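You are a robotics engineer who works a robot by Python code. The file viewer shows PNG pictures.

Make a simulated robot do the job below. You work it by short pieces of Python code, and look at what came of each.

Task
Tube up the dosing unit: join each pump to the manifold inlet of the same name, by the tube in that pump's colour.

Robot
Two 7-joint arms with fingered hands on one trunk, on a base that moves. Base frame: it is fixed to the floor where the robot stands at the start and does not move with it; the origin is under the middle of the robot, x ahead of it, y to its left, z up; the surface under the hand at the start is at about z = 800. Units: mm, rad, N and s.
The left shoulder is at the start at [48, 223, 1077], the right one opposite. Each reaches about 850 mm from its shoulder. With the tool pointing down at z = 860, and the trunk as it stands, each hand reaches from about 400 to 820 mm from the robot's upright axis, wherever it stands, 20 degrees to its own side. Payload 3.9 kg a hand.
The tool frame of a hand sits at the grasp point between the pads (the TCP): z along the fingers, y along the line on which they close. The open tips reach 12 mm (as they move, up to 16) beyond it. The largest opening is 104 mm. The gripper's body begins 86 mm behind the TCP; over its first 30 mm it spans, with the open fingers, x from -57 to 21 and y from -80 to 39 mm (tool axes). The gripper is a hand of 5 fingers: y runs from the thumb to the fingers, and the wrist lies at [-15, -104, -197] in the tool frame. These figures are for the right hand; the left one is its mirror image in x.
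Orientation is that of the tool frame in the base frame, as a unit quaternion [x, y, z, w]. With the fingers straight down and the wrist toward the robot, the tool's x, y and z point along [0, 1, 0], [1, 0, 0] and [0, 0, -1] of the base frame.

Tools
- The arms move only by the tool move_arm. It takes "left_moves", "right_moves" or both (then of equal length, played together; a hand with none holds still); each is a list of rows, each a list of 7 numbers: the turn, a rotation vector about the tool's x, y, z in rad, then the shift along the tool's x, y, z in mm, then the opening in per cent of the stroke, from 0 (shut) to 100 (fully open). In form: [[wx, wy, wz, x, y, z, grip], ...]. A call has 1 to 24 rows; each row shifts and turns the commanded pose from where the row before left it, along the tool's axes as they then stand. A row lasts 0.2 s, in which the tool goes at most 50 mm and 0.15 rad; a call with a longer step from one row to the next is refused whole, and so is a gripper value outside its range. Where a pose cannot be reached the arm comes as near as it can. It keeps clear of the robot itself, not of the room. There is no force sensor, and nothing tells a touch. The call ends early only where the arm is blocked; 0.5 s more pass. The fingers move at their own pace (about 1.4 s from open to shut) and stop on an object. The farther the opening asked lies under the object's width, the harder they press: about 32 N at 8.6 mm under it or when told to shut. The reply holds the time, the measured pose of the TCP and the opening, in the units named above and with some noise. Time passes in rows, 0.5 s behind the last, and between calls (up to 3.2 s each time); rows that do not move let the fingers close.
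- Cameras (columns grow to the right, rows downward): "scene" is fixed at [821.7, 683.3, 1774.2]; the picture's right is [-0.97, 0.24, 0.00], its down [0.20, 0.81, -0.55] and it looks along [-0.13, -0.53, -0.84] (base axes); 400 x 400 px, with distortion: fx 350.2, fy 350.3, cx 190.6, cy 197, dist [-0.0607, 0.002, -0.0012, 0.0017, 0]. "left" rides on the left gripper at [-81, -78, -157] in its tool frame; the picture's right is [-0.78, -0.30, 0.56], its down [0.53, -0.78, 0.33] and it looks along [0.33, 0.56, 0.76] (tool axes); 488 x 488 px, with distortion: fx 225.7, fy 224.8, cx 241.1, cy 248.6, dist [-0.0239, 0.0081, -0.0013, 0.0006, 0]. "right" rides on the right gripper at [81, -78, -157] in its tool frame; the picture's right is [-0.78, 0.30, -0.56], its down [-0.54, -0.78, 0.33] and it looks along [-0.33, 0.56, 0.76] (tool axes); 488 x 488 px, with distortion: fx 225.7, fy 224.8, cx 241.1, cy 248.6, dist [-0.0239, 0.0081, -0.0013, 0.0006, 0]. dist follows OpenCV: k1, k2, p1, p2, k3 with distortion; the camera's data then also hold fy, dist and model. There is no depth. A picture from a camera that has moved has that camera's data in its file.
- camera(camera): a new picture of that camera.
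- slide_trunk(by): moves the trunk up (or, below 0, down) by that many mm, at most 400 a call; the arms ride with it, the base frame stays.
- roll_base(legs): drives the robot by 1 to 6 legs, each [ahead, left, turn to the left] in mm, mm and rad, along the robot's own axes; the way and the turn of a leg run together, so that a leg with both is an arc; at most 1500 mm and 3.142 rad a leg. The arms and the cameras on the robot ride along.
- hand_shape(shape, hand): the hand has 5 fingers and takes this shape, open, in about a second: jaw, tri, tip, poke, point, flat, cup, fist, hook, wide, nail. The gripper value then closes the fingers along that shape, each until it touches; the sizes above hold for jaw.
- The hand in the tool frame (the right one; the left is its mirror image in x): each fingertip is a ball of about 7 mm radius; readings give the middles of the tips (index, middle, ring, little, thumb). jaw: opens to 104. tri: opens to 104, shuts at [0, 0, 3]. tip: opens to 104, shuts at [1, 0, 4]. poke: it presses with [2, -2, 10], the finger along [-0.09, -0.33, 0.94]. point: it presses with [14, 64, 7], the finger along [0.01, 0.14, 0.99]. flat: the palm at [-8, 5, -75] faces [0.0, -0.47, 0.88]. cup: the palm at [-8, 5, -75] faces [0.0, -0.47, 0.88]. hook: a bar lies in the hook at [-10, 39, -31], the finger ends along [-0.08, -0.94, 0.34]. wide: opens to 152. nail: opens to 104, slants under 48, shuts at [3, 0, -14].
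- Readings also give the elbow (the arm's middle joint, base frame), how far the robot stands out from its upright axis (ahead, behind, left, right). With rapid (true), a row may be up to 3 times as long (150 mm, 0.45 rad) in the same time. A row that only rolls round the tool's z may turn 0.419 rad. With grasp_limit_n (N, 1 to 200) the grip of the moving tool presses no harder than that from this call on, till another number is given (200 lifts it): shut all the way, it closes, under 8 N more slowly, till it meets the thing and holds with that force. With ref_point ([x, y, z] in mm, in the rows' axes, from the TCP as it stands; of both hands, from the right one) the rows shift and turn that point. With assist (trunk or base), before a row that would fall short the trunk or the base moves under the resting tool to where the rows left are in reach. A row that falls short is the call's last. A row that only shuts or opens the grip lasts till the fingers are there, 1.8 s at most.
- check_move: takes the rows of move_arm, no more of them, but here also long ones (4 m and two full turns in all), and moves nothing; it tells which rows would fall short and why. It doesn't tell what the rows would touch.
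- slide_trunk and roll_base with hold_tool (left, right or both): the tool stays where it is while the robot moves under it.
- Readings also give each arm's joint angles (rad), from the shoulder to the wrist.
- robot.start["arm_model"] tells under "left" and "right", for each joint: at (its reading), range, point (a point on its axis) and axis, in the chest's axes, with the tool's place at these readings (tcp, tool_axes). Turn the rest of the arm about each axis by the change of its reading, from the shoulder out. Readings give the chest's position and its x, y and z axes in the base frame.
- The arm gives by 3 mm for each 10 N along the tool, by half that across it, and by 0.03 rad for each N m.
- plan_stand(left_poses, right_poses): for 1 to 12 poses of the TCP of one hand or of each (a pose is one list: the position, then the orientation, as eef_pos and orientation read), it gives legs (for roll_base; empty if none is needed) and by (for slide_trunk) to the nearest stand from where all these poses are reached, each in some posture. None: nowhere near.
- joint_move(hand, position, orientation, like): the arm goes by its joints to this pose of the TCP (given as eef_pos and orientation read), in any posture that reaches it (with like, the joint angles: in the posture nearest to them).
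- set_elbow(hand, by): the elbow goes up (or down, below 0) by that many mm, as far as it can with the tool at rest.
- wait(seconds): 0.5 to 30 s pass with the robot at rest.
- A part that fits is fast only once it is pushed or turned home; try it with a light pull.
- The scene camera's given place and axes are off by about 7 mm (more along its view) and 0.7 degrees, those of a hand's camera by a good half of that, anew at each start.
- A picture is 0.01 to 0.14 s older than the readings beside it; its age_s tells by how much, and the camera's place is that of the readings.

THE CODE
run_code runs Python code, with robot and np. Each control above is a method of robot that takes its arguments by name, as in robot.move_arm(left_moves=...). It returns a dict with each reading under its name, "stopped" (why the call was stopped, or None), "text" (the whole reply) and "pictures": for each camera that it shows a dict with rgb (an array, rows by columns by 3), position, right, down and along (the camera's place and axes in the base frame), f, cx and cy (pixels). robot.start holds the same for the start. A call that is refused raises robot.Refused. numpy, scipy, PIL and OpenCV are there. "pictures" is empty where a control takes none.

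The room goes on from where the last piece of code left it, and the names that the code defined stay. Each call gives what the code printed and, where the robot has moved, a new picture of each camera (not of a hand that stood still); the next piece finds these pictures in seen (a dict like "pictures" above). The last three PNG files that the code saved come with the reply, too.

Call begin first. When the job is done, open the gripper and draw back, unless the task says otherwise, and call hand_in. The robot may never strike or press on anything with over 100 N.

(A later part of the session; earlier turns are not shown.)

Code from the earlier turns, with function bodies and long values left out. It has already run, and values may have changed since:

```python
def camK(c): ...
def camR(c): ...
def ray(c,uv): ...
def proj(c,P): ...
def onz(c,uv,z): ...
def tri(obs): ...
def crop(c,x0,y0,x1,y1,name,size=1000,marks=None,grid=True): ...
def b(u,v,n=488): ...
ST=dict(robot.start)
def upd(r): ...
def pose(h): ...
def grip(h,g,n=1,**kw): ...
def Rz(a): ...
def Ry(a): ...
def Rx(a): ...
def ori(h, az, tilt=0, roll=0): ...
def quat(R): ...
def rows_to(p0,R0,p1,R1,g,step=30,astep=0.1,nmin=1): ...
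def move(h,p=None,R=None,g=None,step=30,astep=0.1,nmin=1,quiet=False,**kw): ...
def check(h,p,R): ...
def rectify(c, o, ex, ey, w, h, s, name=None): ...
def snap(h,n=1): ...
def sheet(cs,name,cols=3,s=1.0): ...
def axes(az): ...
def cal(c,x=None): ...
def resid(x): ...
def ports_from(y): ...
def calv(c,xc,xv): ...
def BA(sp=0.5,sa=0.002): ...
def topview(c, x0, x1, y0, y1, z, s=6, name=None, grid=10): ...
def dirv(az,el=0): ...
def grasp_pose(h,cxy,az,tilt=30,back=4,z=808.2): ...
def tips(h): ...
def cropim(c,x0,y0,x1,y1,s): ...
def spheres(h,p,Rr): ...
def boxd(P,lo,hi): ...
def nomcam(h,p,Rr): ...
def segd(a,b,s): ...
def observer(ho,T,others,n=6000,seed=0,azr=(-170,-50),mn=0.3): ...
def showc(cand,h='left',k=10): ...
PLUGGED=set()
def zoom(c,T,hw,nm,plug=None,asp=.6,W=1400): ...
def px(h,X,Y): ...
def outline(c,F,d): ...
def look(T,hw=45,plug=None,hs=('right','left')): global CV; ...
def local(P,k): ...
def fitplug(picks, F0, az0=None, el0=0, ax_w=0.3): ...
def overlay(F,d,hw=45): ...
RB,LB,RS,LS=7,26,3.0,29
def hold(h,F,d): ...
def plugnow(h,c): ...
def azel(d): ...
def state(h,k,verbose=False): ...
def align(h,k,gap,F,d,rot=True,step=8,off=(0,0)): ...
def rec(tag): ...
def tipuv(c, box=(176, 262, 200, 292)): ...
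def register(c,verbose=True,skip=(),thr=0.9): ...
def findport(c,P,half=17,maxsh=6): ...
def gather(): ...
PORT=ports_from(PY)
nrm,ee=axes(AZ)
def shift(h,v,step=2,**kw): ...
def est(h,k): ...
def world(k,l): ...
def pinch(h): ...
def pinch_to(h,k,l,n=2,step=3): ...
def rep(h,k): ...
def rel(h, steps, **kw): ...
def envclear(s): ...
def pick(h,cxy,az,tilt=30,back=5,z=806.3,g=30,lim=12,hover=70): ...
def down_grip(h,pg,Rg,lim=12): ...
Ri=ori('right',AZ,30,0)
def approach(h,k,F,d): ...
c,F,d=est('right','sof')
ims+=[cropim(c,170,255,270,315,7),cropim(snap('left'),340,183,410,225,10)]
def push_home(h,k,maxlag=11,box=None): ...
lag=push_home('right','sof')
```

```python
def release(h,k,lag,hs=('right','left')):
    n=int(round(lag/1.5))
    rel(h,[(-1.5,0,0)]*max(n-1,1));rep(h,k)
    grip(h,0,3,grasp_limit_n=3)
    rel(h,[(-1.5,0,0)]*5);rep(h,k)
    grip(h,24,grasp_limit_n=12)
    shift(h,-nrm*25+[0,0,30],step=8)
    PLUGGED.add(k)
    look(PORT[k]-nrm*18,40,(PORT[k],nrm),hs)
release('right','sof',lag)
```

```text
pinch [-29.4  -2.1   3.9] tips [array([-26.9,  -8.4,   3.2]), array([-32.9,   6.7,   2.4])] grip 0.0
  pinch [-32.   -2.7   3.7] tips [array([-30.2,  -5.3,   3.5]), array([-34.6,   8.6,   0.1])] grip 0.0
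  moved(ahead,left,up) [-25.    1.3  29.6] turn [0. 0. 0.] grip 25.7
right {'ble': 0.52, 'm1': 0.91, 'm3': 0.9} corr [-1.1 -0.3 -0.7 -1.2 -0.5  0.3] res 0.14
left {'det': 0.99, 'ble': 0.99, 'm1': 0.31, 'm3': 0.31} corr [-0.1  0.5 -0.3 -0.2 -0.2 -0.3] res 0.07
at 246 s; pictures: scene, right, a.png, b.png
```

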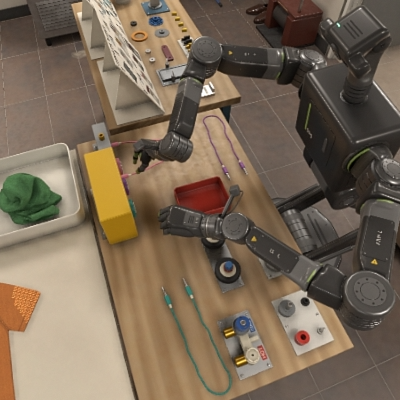

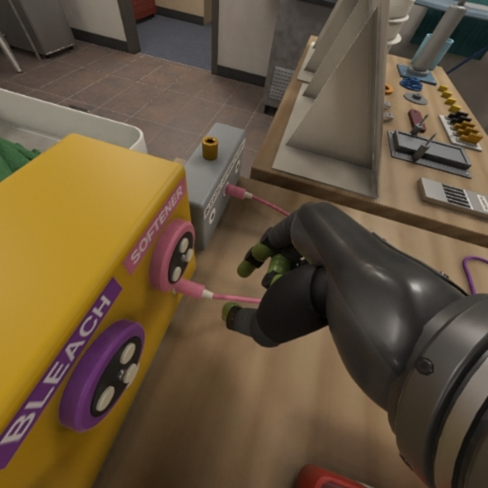

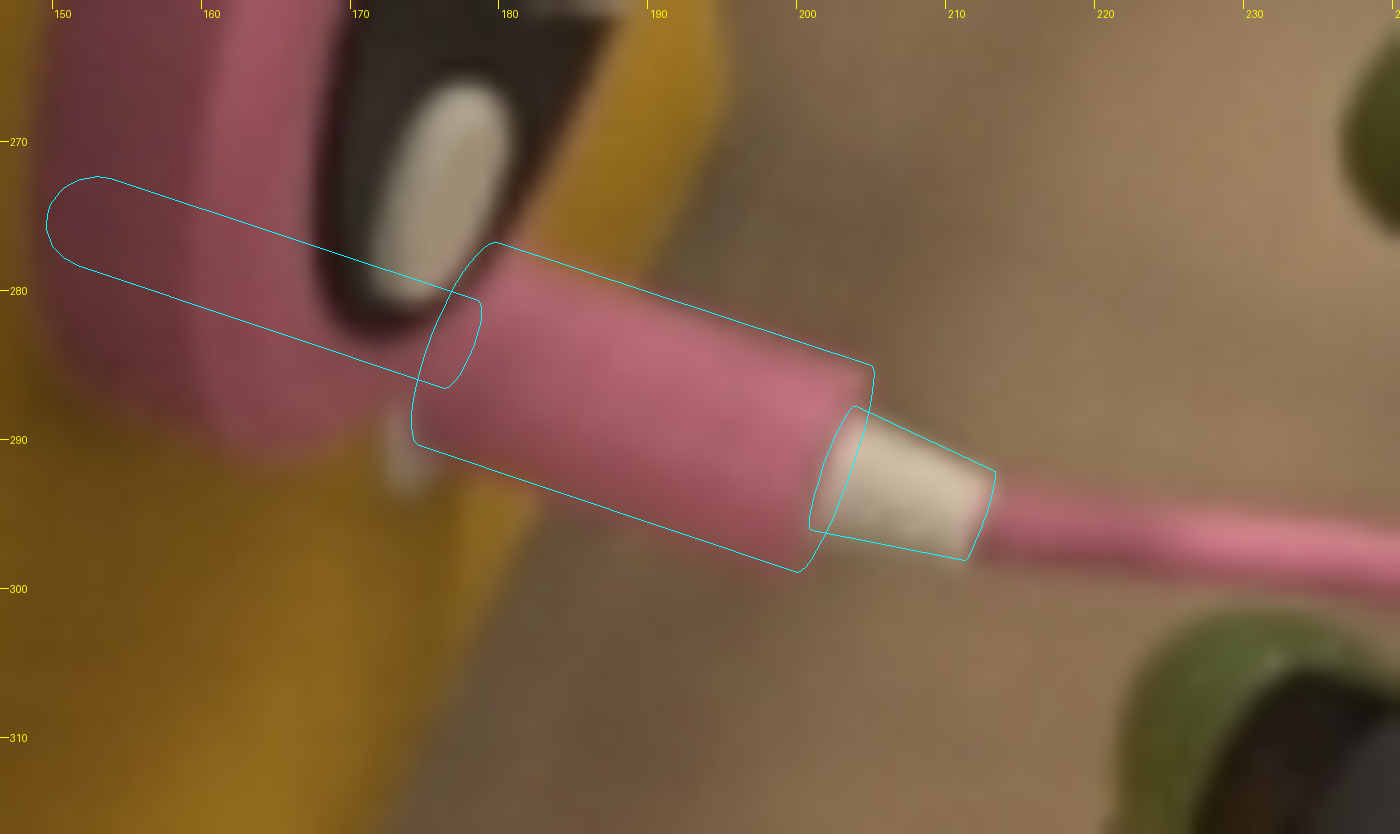

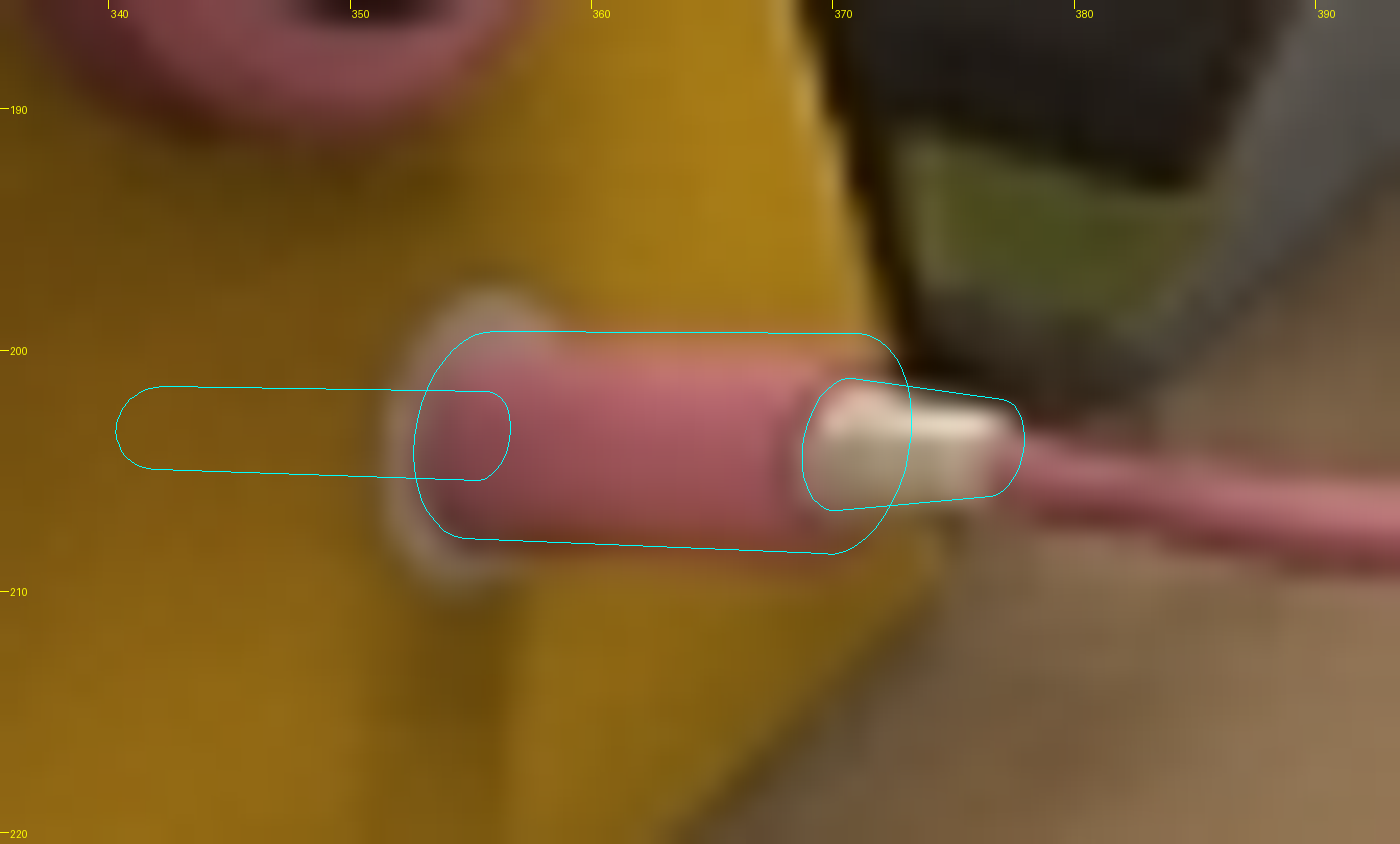

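```python
shift('right',-nrm*30+[0,0,50],step=20)
move('left',[745,330,1010],ori('left',-100,15,-15))
move('right',[720,-80,990],ori('right',60,30,0))
r=upd(robot.roll_base(legs=[[-160,0,0]]));print(ST['robot x, y, heading'],pose('right')[0],pose('left')[0])
move('right',[540,-50,920],ori('right',90,30,0));print(ST['right_elbow'])
cr=register(snap('right'));cl=cal(snap('left'))
topview(cr,430,600,-90,70,806.3,6,'a.png');
```

```text
moved(ahead,left,up) [-29.7  -1.1  48.4] turn [-0.14 -0.01  0.08] grip 25.7
left at [ 746.1  330.7 1009.8] err [ 1.1  0.7 -0.2] ang 0.21 grip 29.2
right at [718.2 -78.4 991.5] err [-1.8  1.6  1.5] ang 0.35 grip 25.7
[26.2, 99.8, 0.002] [558.2 -79.1 991.2] [ 584.6  330.1 1010.9]
right at [541.5 -50.1 919.9] err [ 1.5 -0.1 -0.1] ang 0.15 grip 25.7
[252.6, -399.7, 1124.0]
right {'det': 0.99, 'ble': 0.99, 'm1': 0.99, 'm3': 0.99} corr [-0.4 -1.5  0.6  0.6  1.   4.2] res 0.15
at 255 s; pictures: scene, right, left, a.png
```

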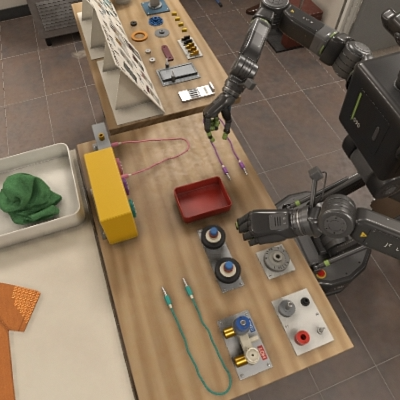

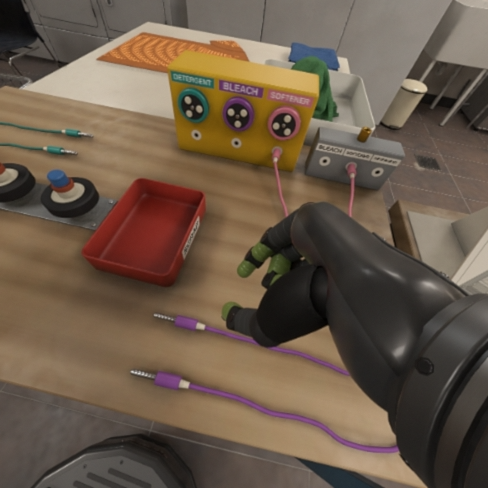

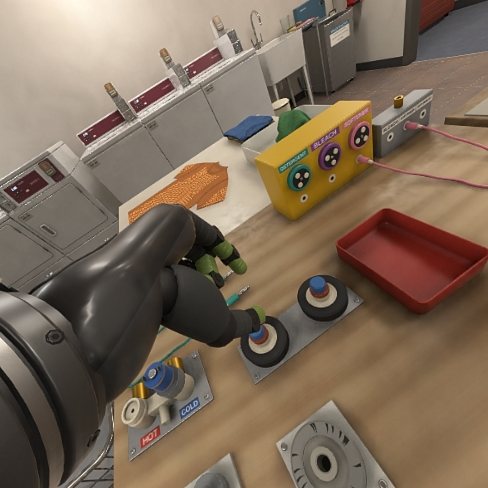

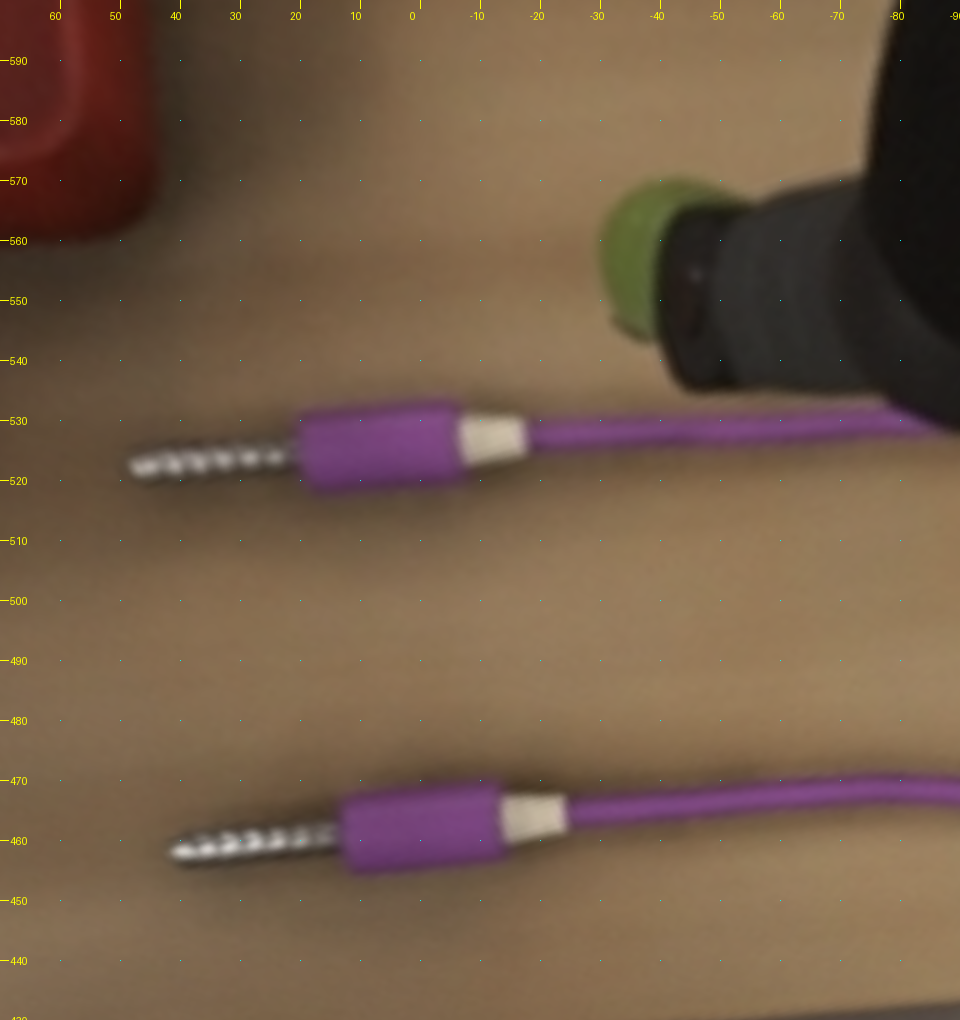

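```python
pg,Rg=pick('right',(525.5,6.5),94.3,z=807.5)
cr=cal(snap('right'))
F=np.array([525.5,6.5,806.3])+dirv(94.3)*13
zoom(cr,F,45,'a.png',(F,dirv(94.3)))
```

```text
right at [524.5  -0.1 880.2] err [-1.531  0.463  0.092] ang 0.39 grip 30.7
right at [526.3  -0.3 827. ] err [ 0.269  0.263 -1.108] ang 0.68 grip 30.7
right at [525.5  -0.3 818.2] err [-0.531  0.263  1.092] ang 0.26 grip 30.7
at 258 s; pictures: scene, right, a.png
```

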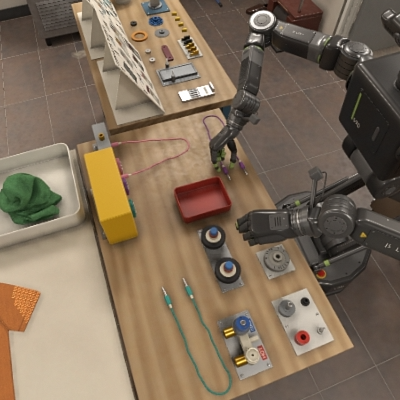

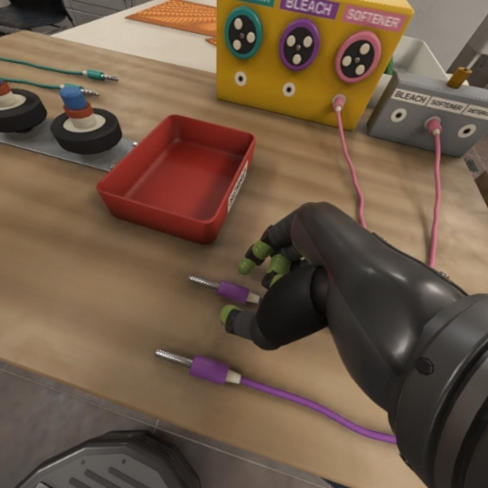

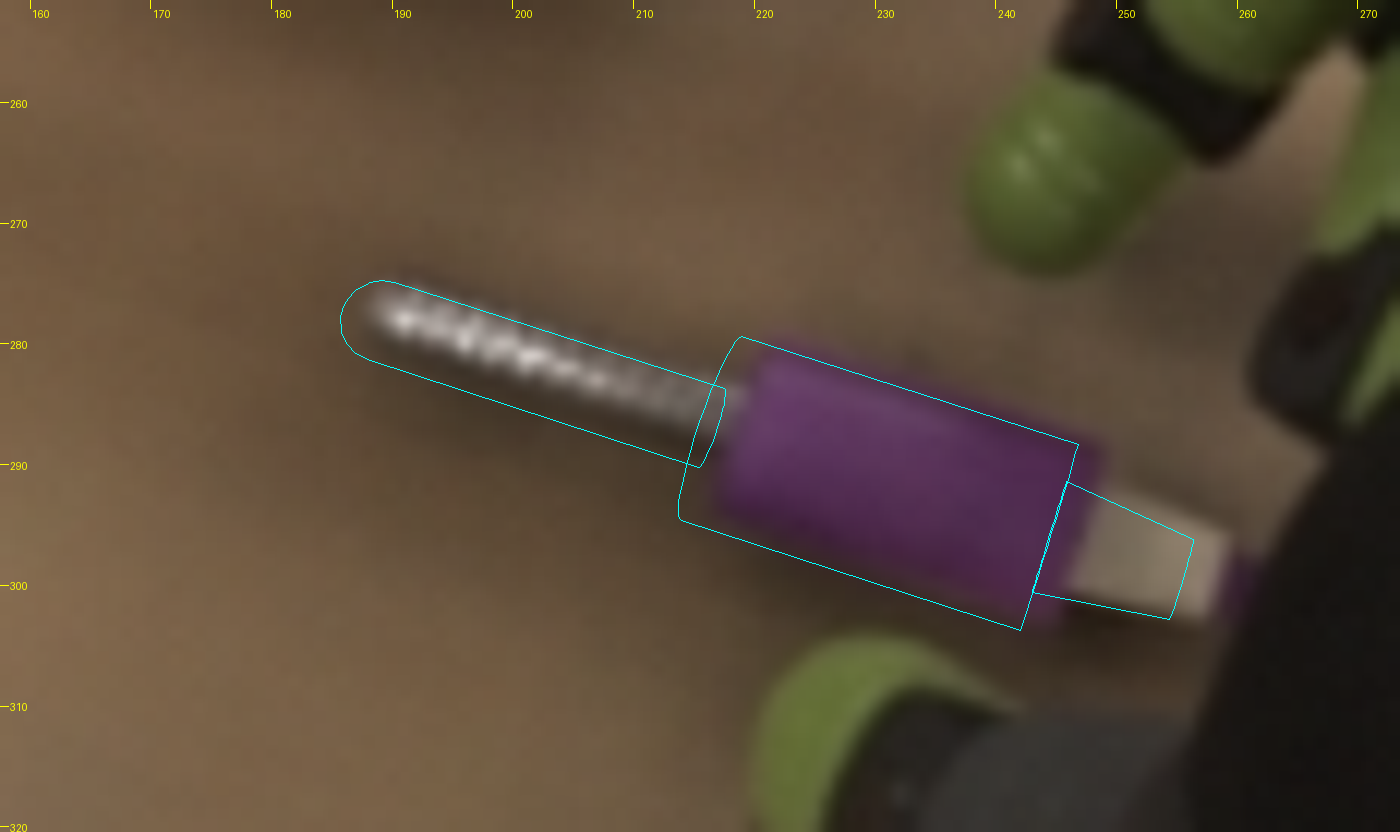

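```python
pg=pg-dirv(94.3)*2+[0.5,0,0]
down_grip('right',pg,Rg)
ims=[cropim(snap('right'),175,255,275,320,7)]
shift('right',[0,0,60],step=8)
ims.append(cropim(snap('right'),175,255,275,320,7))
move('right',[570,-70,890],ori('right',45,30,0),step=12,astep=.07)
ims.append(cropim(snap('right'),175,255,275,320,7))
print(ST['right_fingertips'][0],ST['right_fingertips'][4],ST['right_elbow'])
sheet(ims,'a.png',2)
```

```text
right at [526.9  -3.5 811.4] err [ 0.219 -0.943  1.292] ang 0.12 grip 31.3
  tips z [808.3 810.3]
  tips z [807.4 808.7] grip 10.7 [0.1, 9.2, 3.4] [1.9, -13.6, 3.0]
  moved(ahead,left,up) [-0.2 -0.1 59.2] turn [ 0.36 -0.1  -0.2 ] grip 9.8
right at [570.8 -70.2 889.6] err [ 0.8 -0.2 -0.4] ang 0.17 grip 10.0
[1.0, 9.2, 4.0] [1.9, -14.4, 3.1] [306.7, -354.8, 1097.7]
at 266 s; pictures: scene, right, a.png
```

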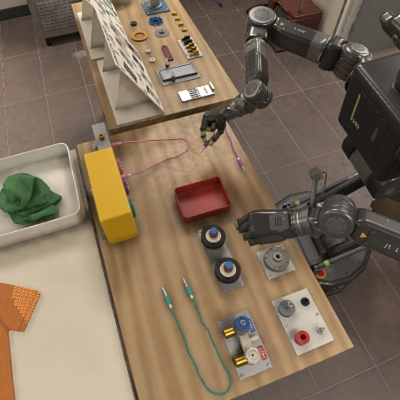

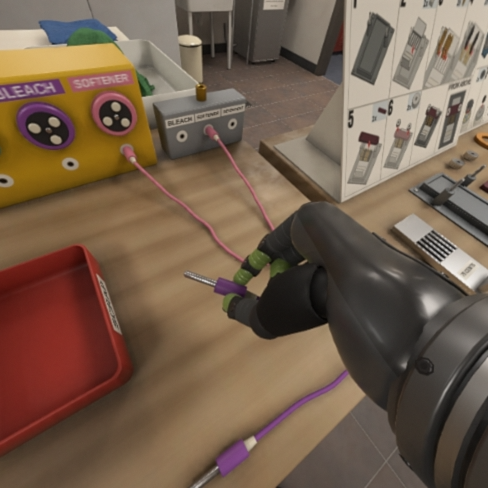

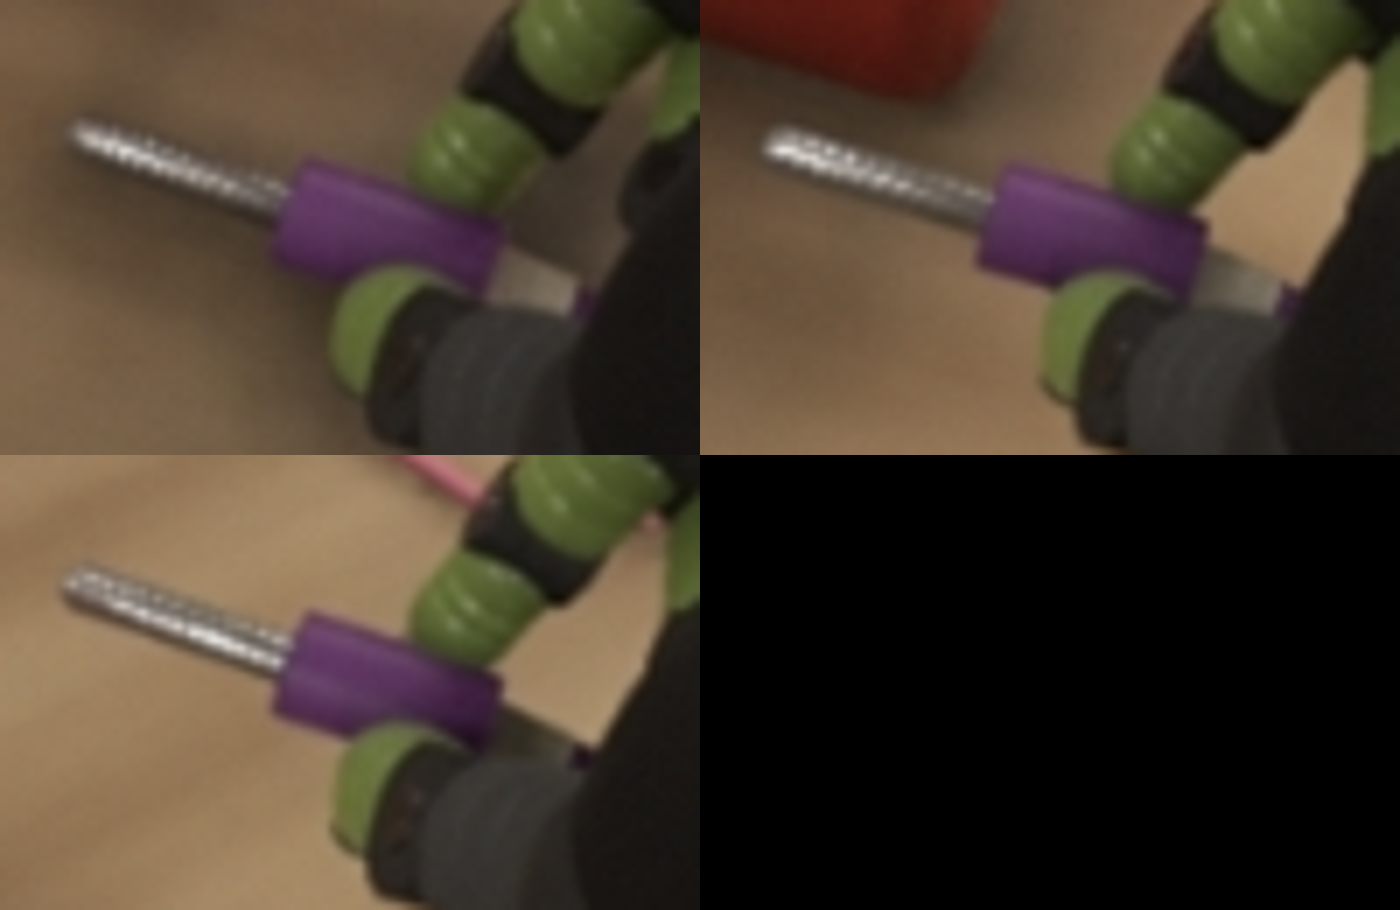

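```python
move('right',[590,-100,890],ori('right',25,30,0),step=12,astep=.07)
r=upd(robot.roll_base(legs=[[165,0,0]]));print(ST['robot x, y, heading'],pose('right')[0],pose('left')[0])
move('right',world('m1',[-105,0,10]),Ri,step=12,astep=.06)
po,Ro=[772,125,912],ori('left',-113,12,-33)
print(envclear(spheres('left',np.array(po),Ro)))
move('left',[765,200,950],Ro);move('left',po,Ro);print(ST['left_elbow'])
look(pose('right')[0]+nrm*14,45)
```

```text
right at [588.7 -98.7 890.4] err [-1.3  1.3  0.4] ang 0.14 grip 10.0
[192.6, 99.9, -0.002] [755.9 -98.7 889.8] [ 750.9  331.2 1009. ]
right at [ 779.5 -133.   852.3] err [-1.984  0.676  0.938] ang 0.18 grip 10.0
40.80619356123553
left at [763.5 198.6 950.4] err [-1.5 -1.4  0.4] ang 0.32 grip 29.2
left at [772.5 123.6 909.7] err [ 0.5 -1.4 -2.3] ang 0.33 grip 29.2
[498.3, 525.5, 1064.0]
right {'m1': 0.99, 'm3': 0.98} corr [-1.2 -0.4 -1.3 -0.9 -0.7  0.9] res 0.14
left {'det': 0.91, 'ble': 0.99, 'm1': 0.99, 'm3': 0.99} corr [-1.3 -0.8 -1.1  0.3 -0.9  1.1] res 0.05
at 274 s; pictures: scene, right, left, a.png, b.png
```

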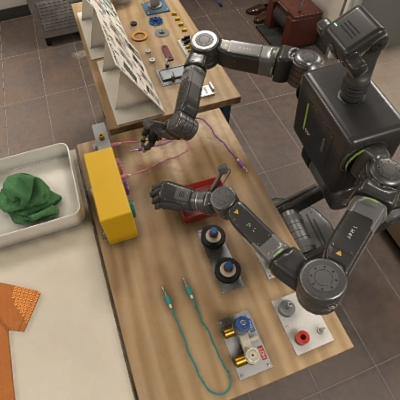

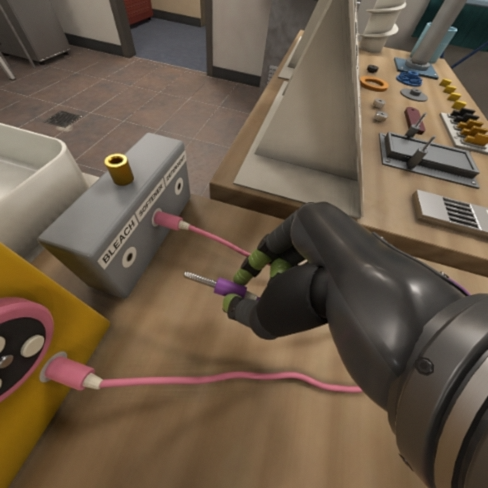

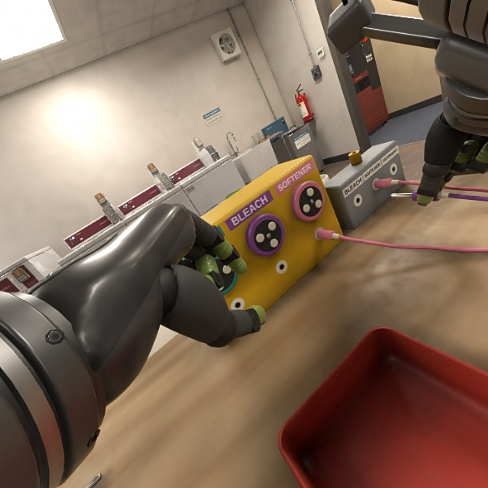

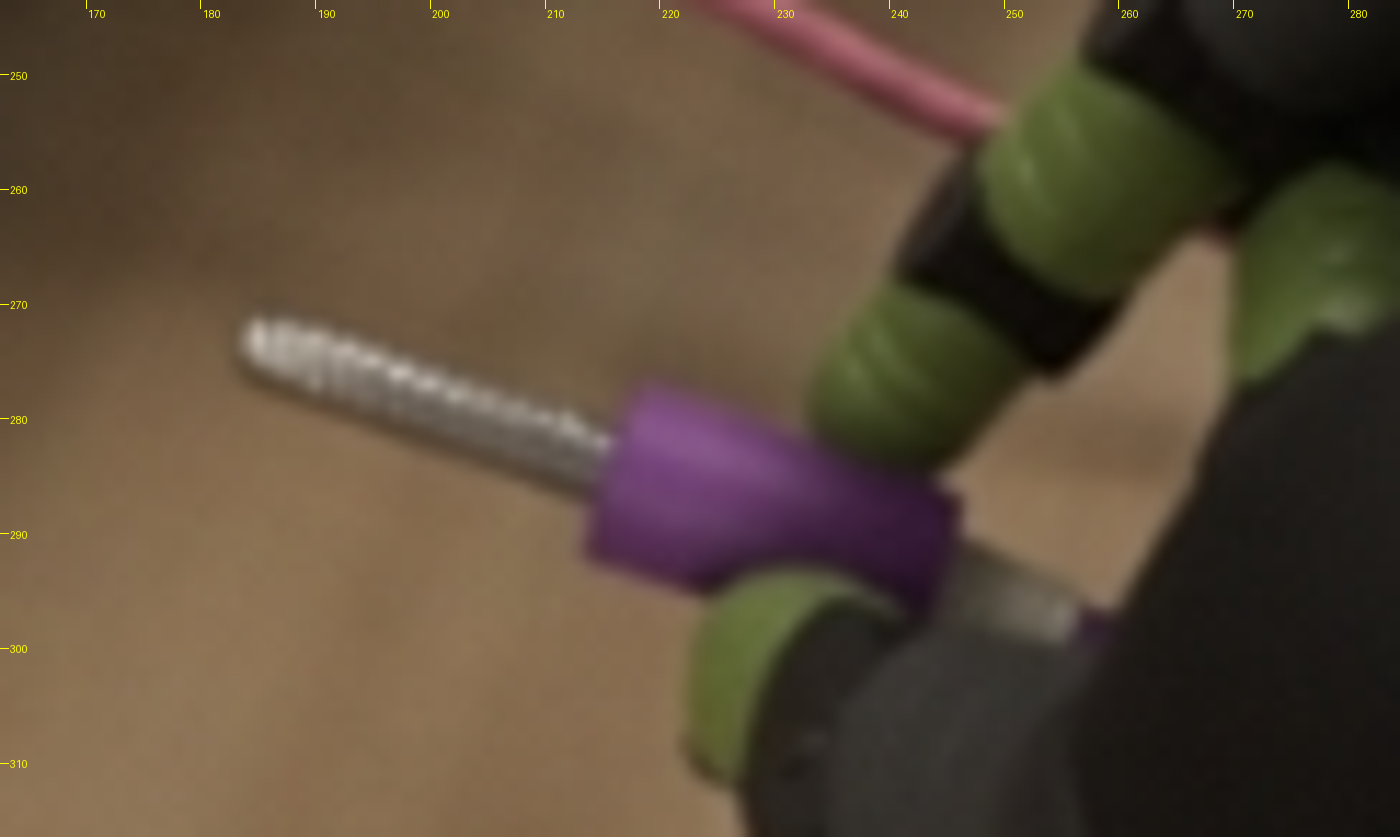

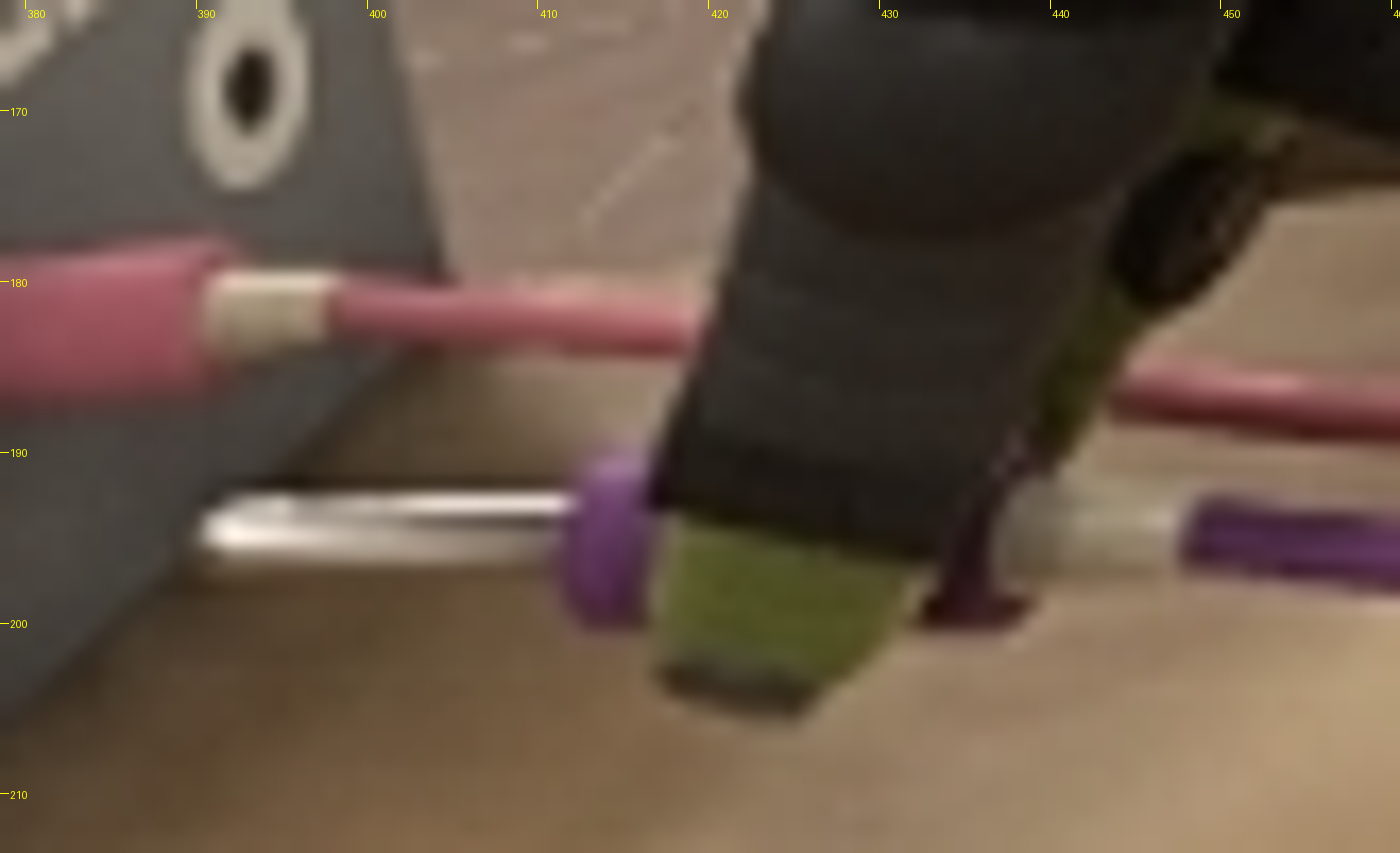

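```python
F,d=fitplug({'right':[(26,272,348),(0,607,465),(-26,945,577)],'left':[(26,228,532),(0,600,538),(-26,1000,540),(-36,1195,538)]},pose('right')[0])
print('tip',local(F+d*LS,'m1'));hold('right',F,d)
sc=robot.camera(camera='scene')['pictures']['scene'];crop(sc,180,110,280,210,'c.png',800)
F,d=approach('right','m1',F,d)
look(F,45,(F,d))
```

```text
fit [ 801.601 -130.135  846.133    6.055    4.892] res [-0.16 -0.11  0.1   0.12  0.36 -0.1  -0.21 -0.04  0.03  0.14 -0.25  0.09  0.04 -0.1 ]
tip [-55.755   2.176   7.244]
right {'m1': 0.98, 'm3': 0.97} corr [-0.5  0.2  0.6  0.6  0.3  0.7] res 0.13
  tip(ahead,left,up) [-26.97  -0.06   0.2 ] az/el [ 5.19 -0.11] grip 10.0 corr [-0.5  0.2  0.6]
right {'m1': 0.97, 'm3': 0.96} corr [-0.8 -0.4 -1.3 -0.9 -0.5  0.2] res 0.15
  tip(ahead,left,up) [-14.72   0.64   0.4 ] az/el [ 5.25 -0.09] grip 10.0 corr [-0.8 -0.4 -1.3]
right {'m1': 0.96, 'm3': 0.96} corr [-1.3 -1.2 -0.  -0.1 -0.   0.5] res 0.05
  tip(ahead,left,up) [-7.02 -0.75 -0.5 ] az/el [ 5.24 -0.11] grip 10.0 corr [-1.3 -1.2 -0. ]
right {'m1': 0.94, 'm3': 0.93} corr [ 0.2 -0.9  0.6  0.1  0.2  0.9] res 0.07
  tip(ahead,left,up) [-3.49 -0.02  0.32] az/el [ 5.27 -0.11] grip 10.0 corr [ 0.2 -0.9  0.6]
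right {'m1': 0.94, 'm3': 0.93} corr [ 0.2 -0.9  0.6  0.   0.2  1. ] res 0.07
left {'det': 0.92, 'ble': 0.99, 'm1': 0.9, 'm3': 0.4} corr [ 0.3  0.7 -0.3 -0.2 -0.1 -1.2] res 0.05
at 278 s; pictures: scene, right, c.png, a.png, b.png
```

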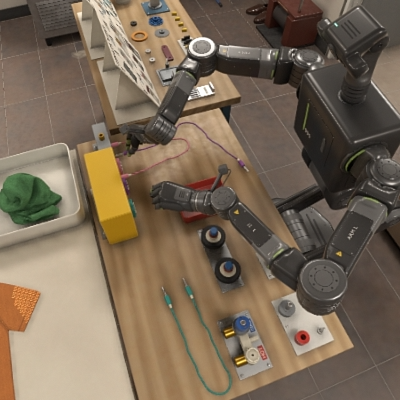

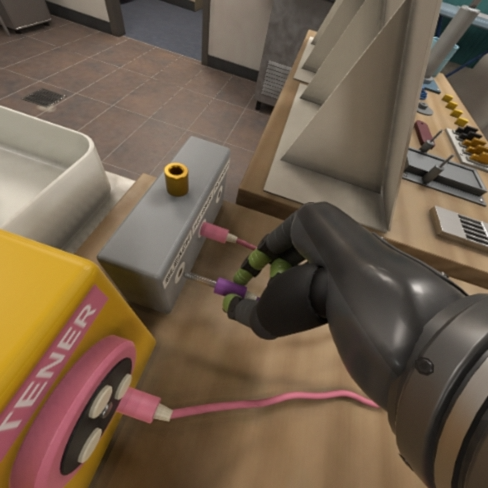

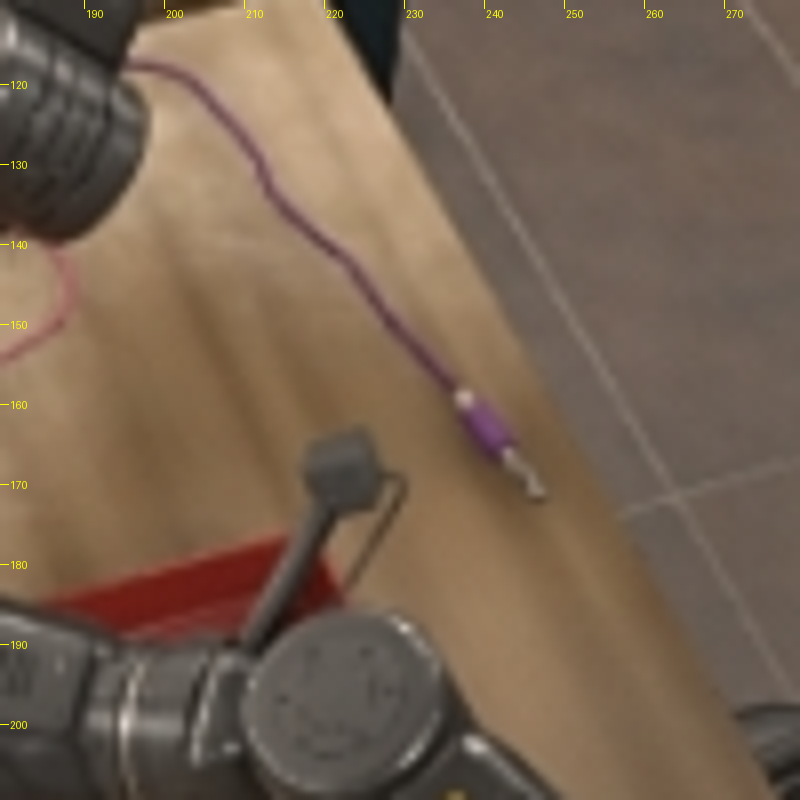

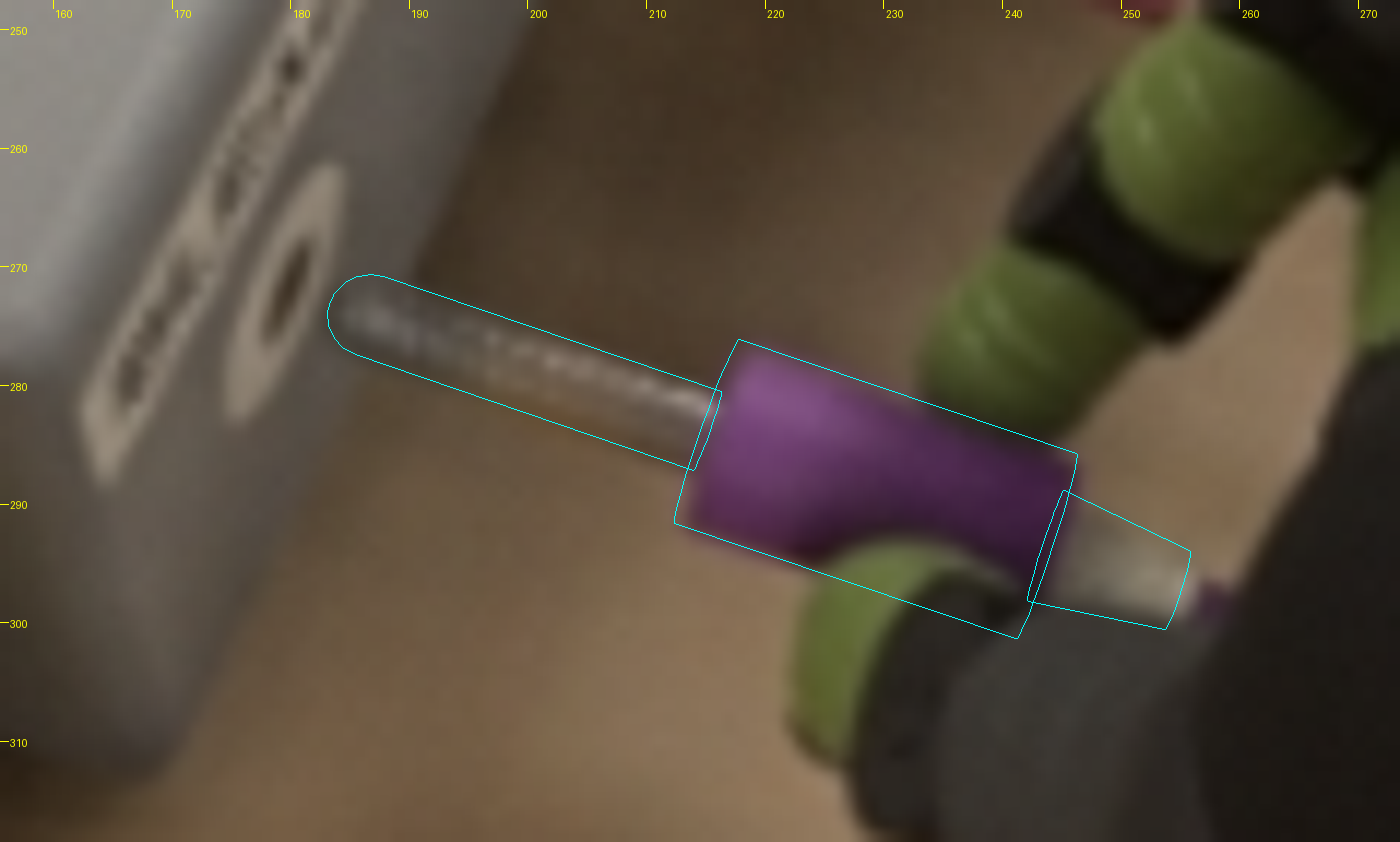

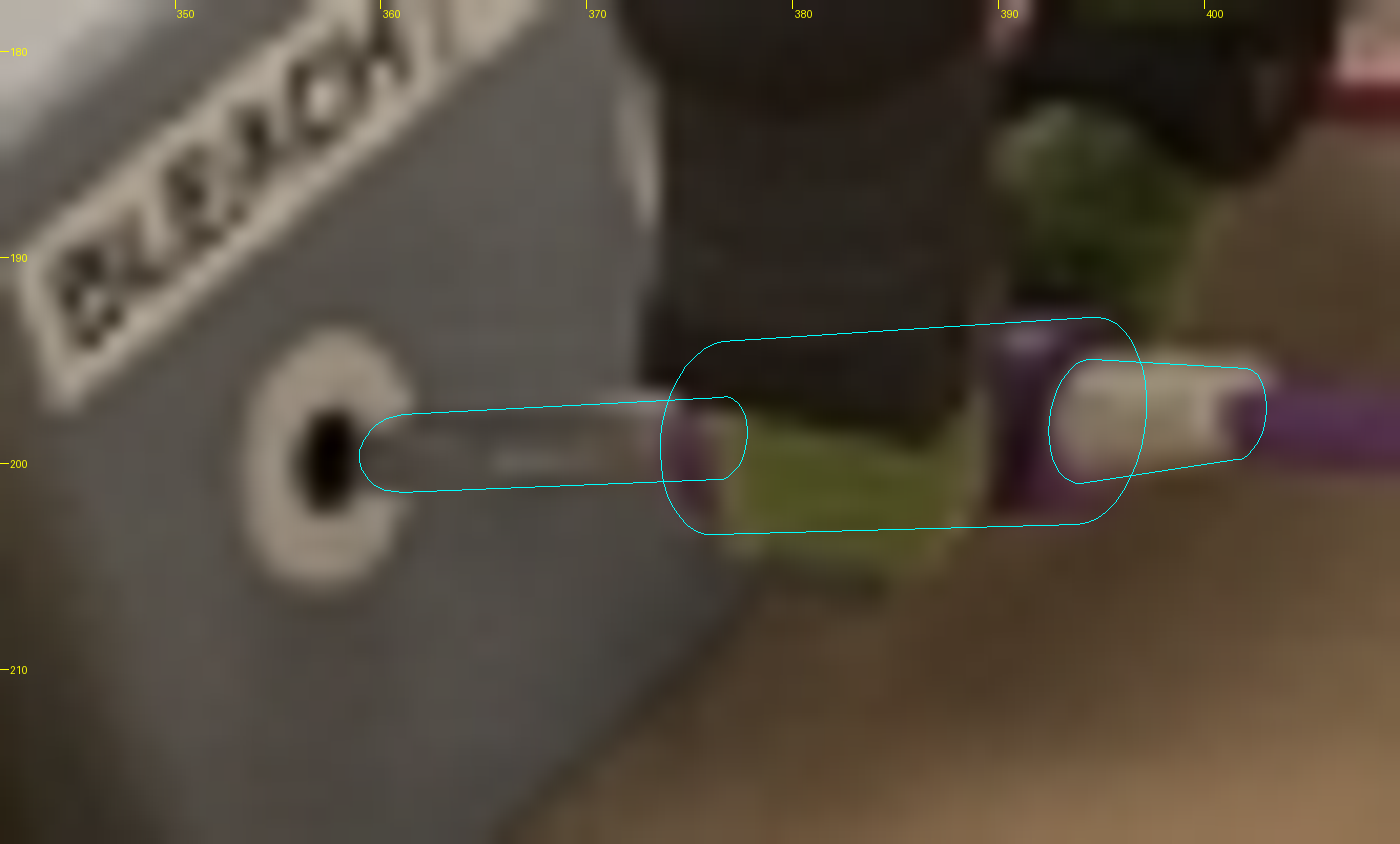

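```python
def insert(h,k,corr=(0,0),ho=None):
    ho=ho or ('left' if h=='right' else 'right')
    box=(170,255,270,315) if h=='right' else (212,255,312,315)
    def pics():
        c,F,d=est(h,k);o=cal(snap(ho));u=proj(o,PORT[k]-nrm*20).astype(int)
        return [cropim(c,*box,7),cropim(o,u[0]-35,u[1]-21,u[0]+35,u[1]+21,10)]
    rel(h,[(0.5,corr[0],corr[1])]+[(2,0,0)]*5);ims=pics()
    rel(h,[(2,0,0)]*4);ims+=pics()
    rep(h,k);sheet(ims,'a.png',2)
insert('right','m1',(-0.2,-0.2))
```

```text
est tip [8.8 0.5 0.7] body front [-20.2   0.4   0.7] [1.0, 9.2, 4.0] [1.9, -14.4, 3.1]
  est tip [13.9 -0.9  0.2] body front [-15.1  -1.    0.3] [0.3, 9.4, 3.4] [0.7, -13.0, 3.1]
  pinch [-34.2  -2.1   3.9] tips [array([-34.6, -11.4,   3.7]), array([-33.9,  10.9,   4.1])] grip 10.3
at 281 s; pictures: scene, right, a.png
```

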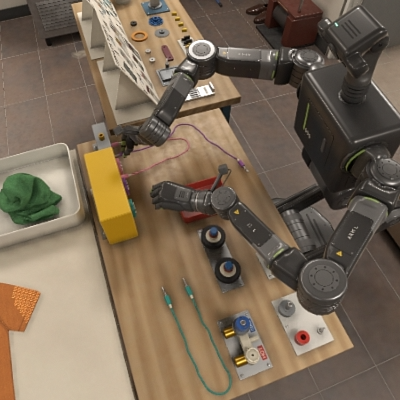

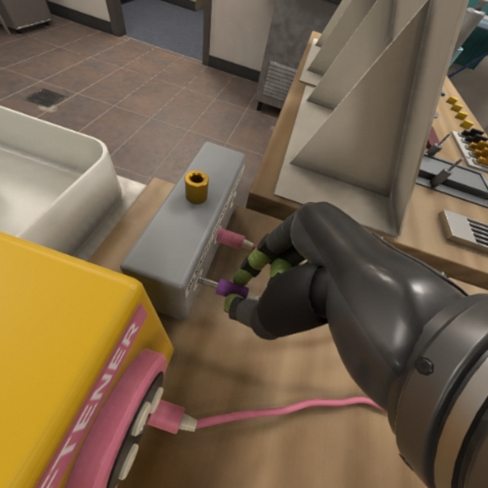

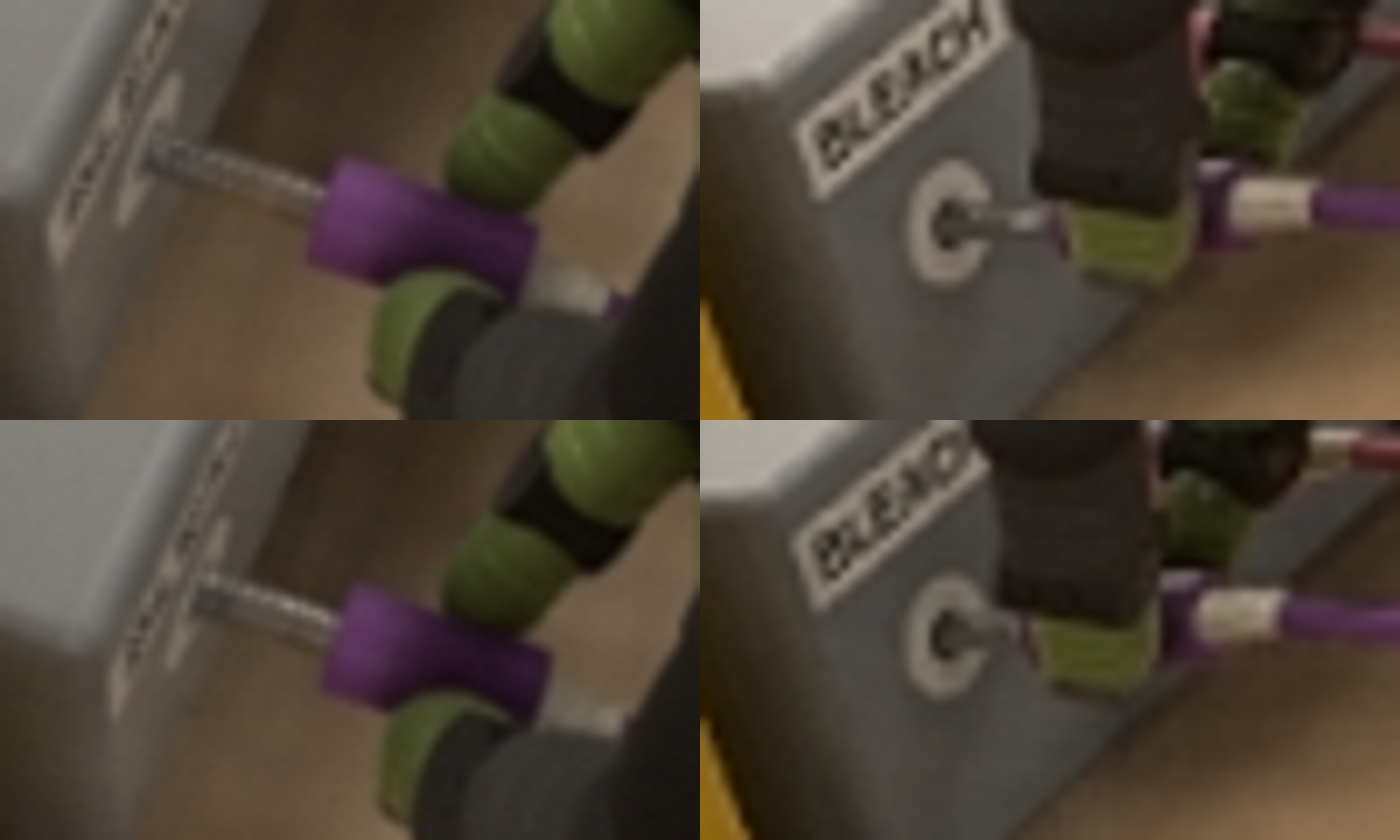

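```python
rel('right',[(-1,0,0)]*2)
grip('right',24)
pinch_to('right','m1',[-49.5,-1.2,-0.3],3,step=5)
look(PORT['m1']-nrm*28,40,(PORT['m1']-nrm*16.5,nrm))
lag=push_home('right','m1')
```

```text
pinch at [-49.1  -1.    1.5]
right {'m1': 0.78, 'm3': 0.95} corr [-0.1  0.5 -0.5 -0.3 -0.2 -0.1] res 0.04
left {'det': 0.92, 'ble': 0.99, 'm1': 0.82, 'm3': 0.37} corr [ 0.2  0.8 -0.3 -0.2 -0.1 -0.7] res 0.1
  pinch [-51.3  -0.7   1.3] tips [array([-49.5,  -5.7,   1. ]), array([-51.4,  10.1,   1. ])] grip 0.0
  pinch [-49.1  -3.3   2. ] lag 0.8 tips [array([-47. ,  -7.9,   1.4]), array([-50.4,   7.2,   1.4])]
  pinch [-48.3  -3.1   2.3] lag 3.0 tips [array([-46.2,  -7.7,   1.7]), array([-49.6,   7.4,   1.7])]
  pinch [-44.9  -2.8   0.7] lag 2.6 tips [array([-42.8,  -7.4,   0.1]), array([-46.1,   7.7,   0.1])]
  pinch [-43.8  -3.4   1.9] lag 4.5 tips [array([-41.8,  -8. ,   1.3]), array([-46.2,   7.3,   1. ])]
  pinch [-41.5  -3.3   2.6] lag 5.2 tips [array([-39.5,  -7.9,   2. ]), array([-43.9,   7.4,   1.7])]
  pinch [-37.1  -2.6   2. ] lag 3.8 tips [array([-35.1,  -7.2,   1.4]), array([-39.5,   8.1,   1.1])]
  pinch [-34.8  -3.4   3.5] lag 4.5 tips [array([-32.7,  -8. ,   2.9]), array([-37.2,   7.3,   2.6])]
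  pinch [-30.9  -3.2   2.1] lag 3.7 tips [array([-28.9,  -7.7,   1.5]), array([-33.3,   7.6,   1.2])]
  pinch [-29.9  -4.6   3.1] lag 5.6 tips [array([-27.8,  -9.1,   2.5]), array([-32.6,   6.1,   2.9])]
  pinch [-28.8  -2.7   2.6] lag 7.5 tips [array([-28.8,  -7.6,   2.4]), array([-31.5,   8. ,   2.4])]
at 296 s; pictures: scene, right, a.png, b.png, c.png
```

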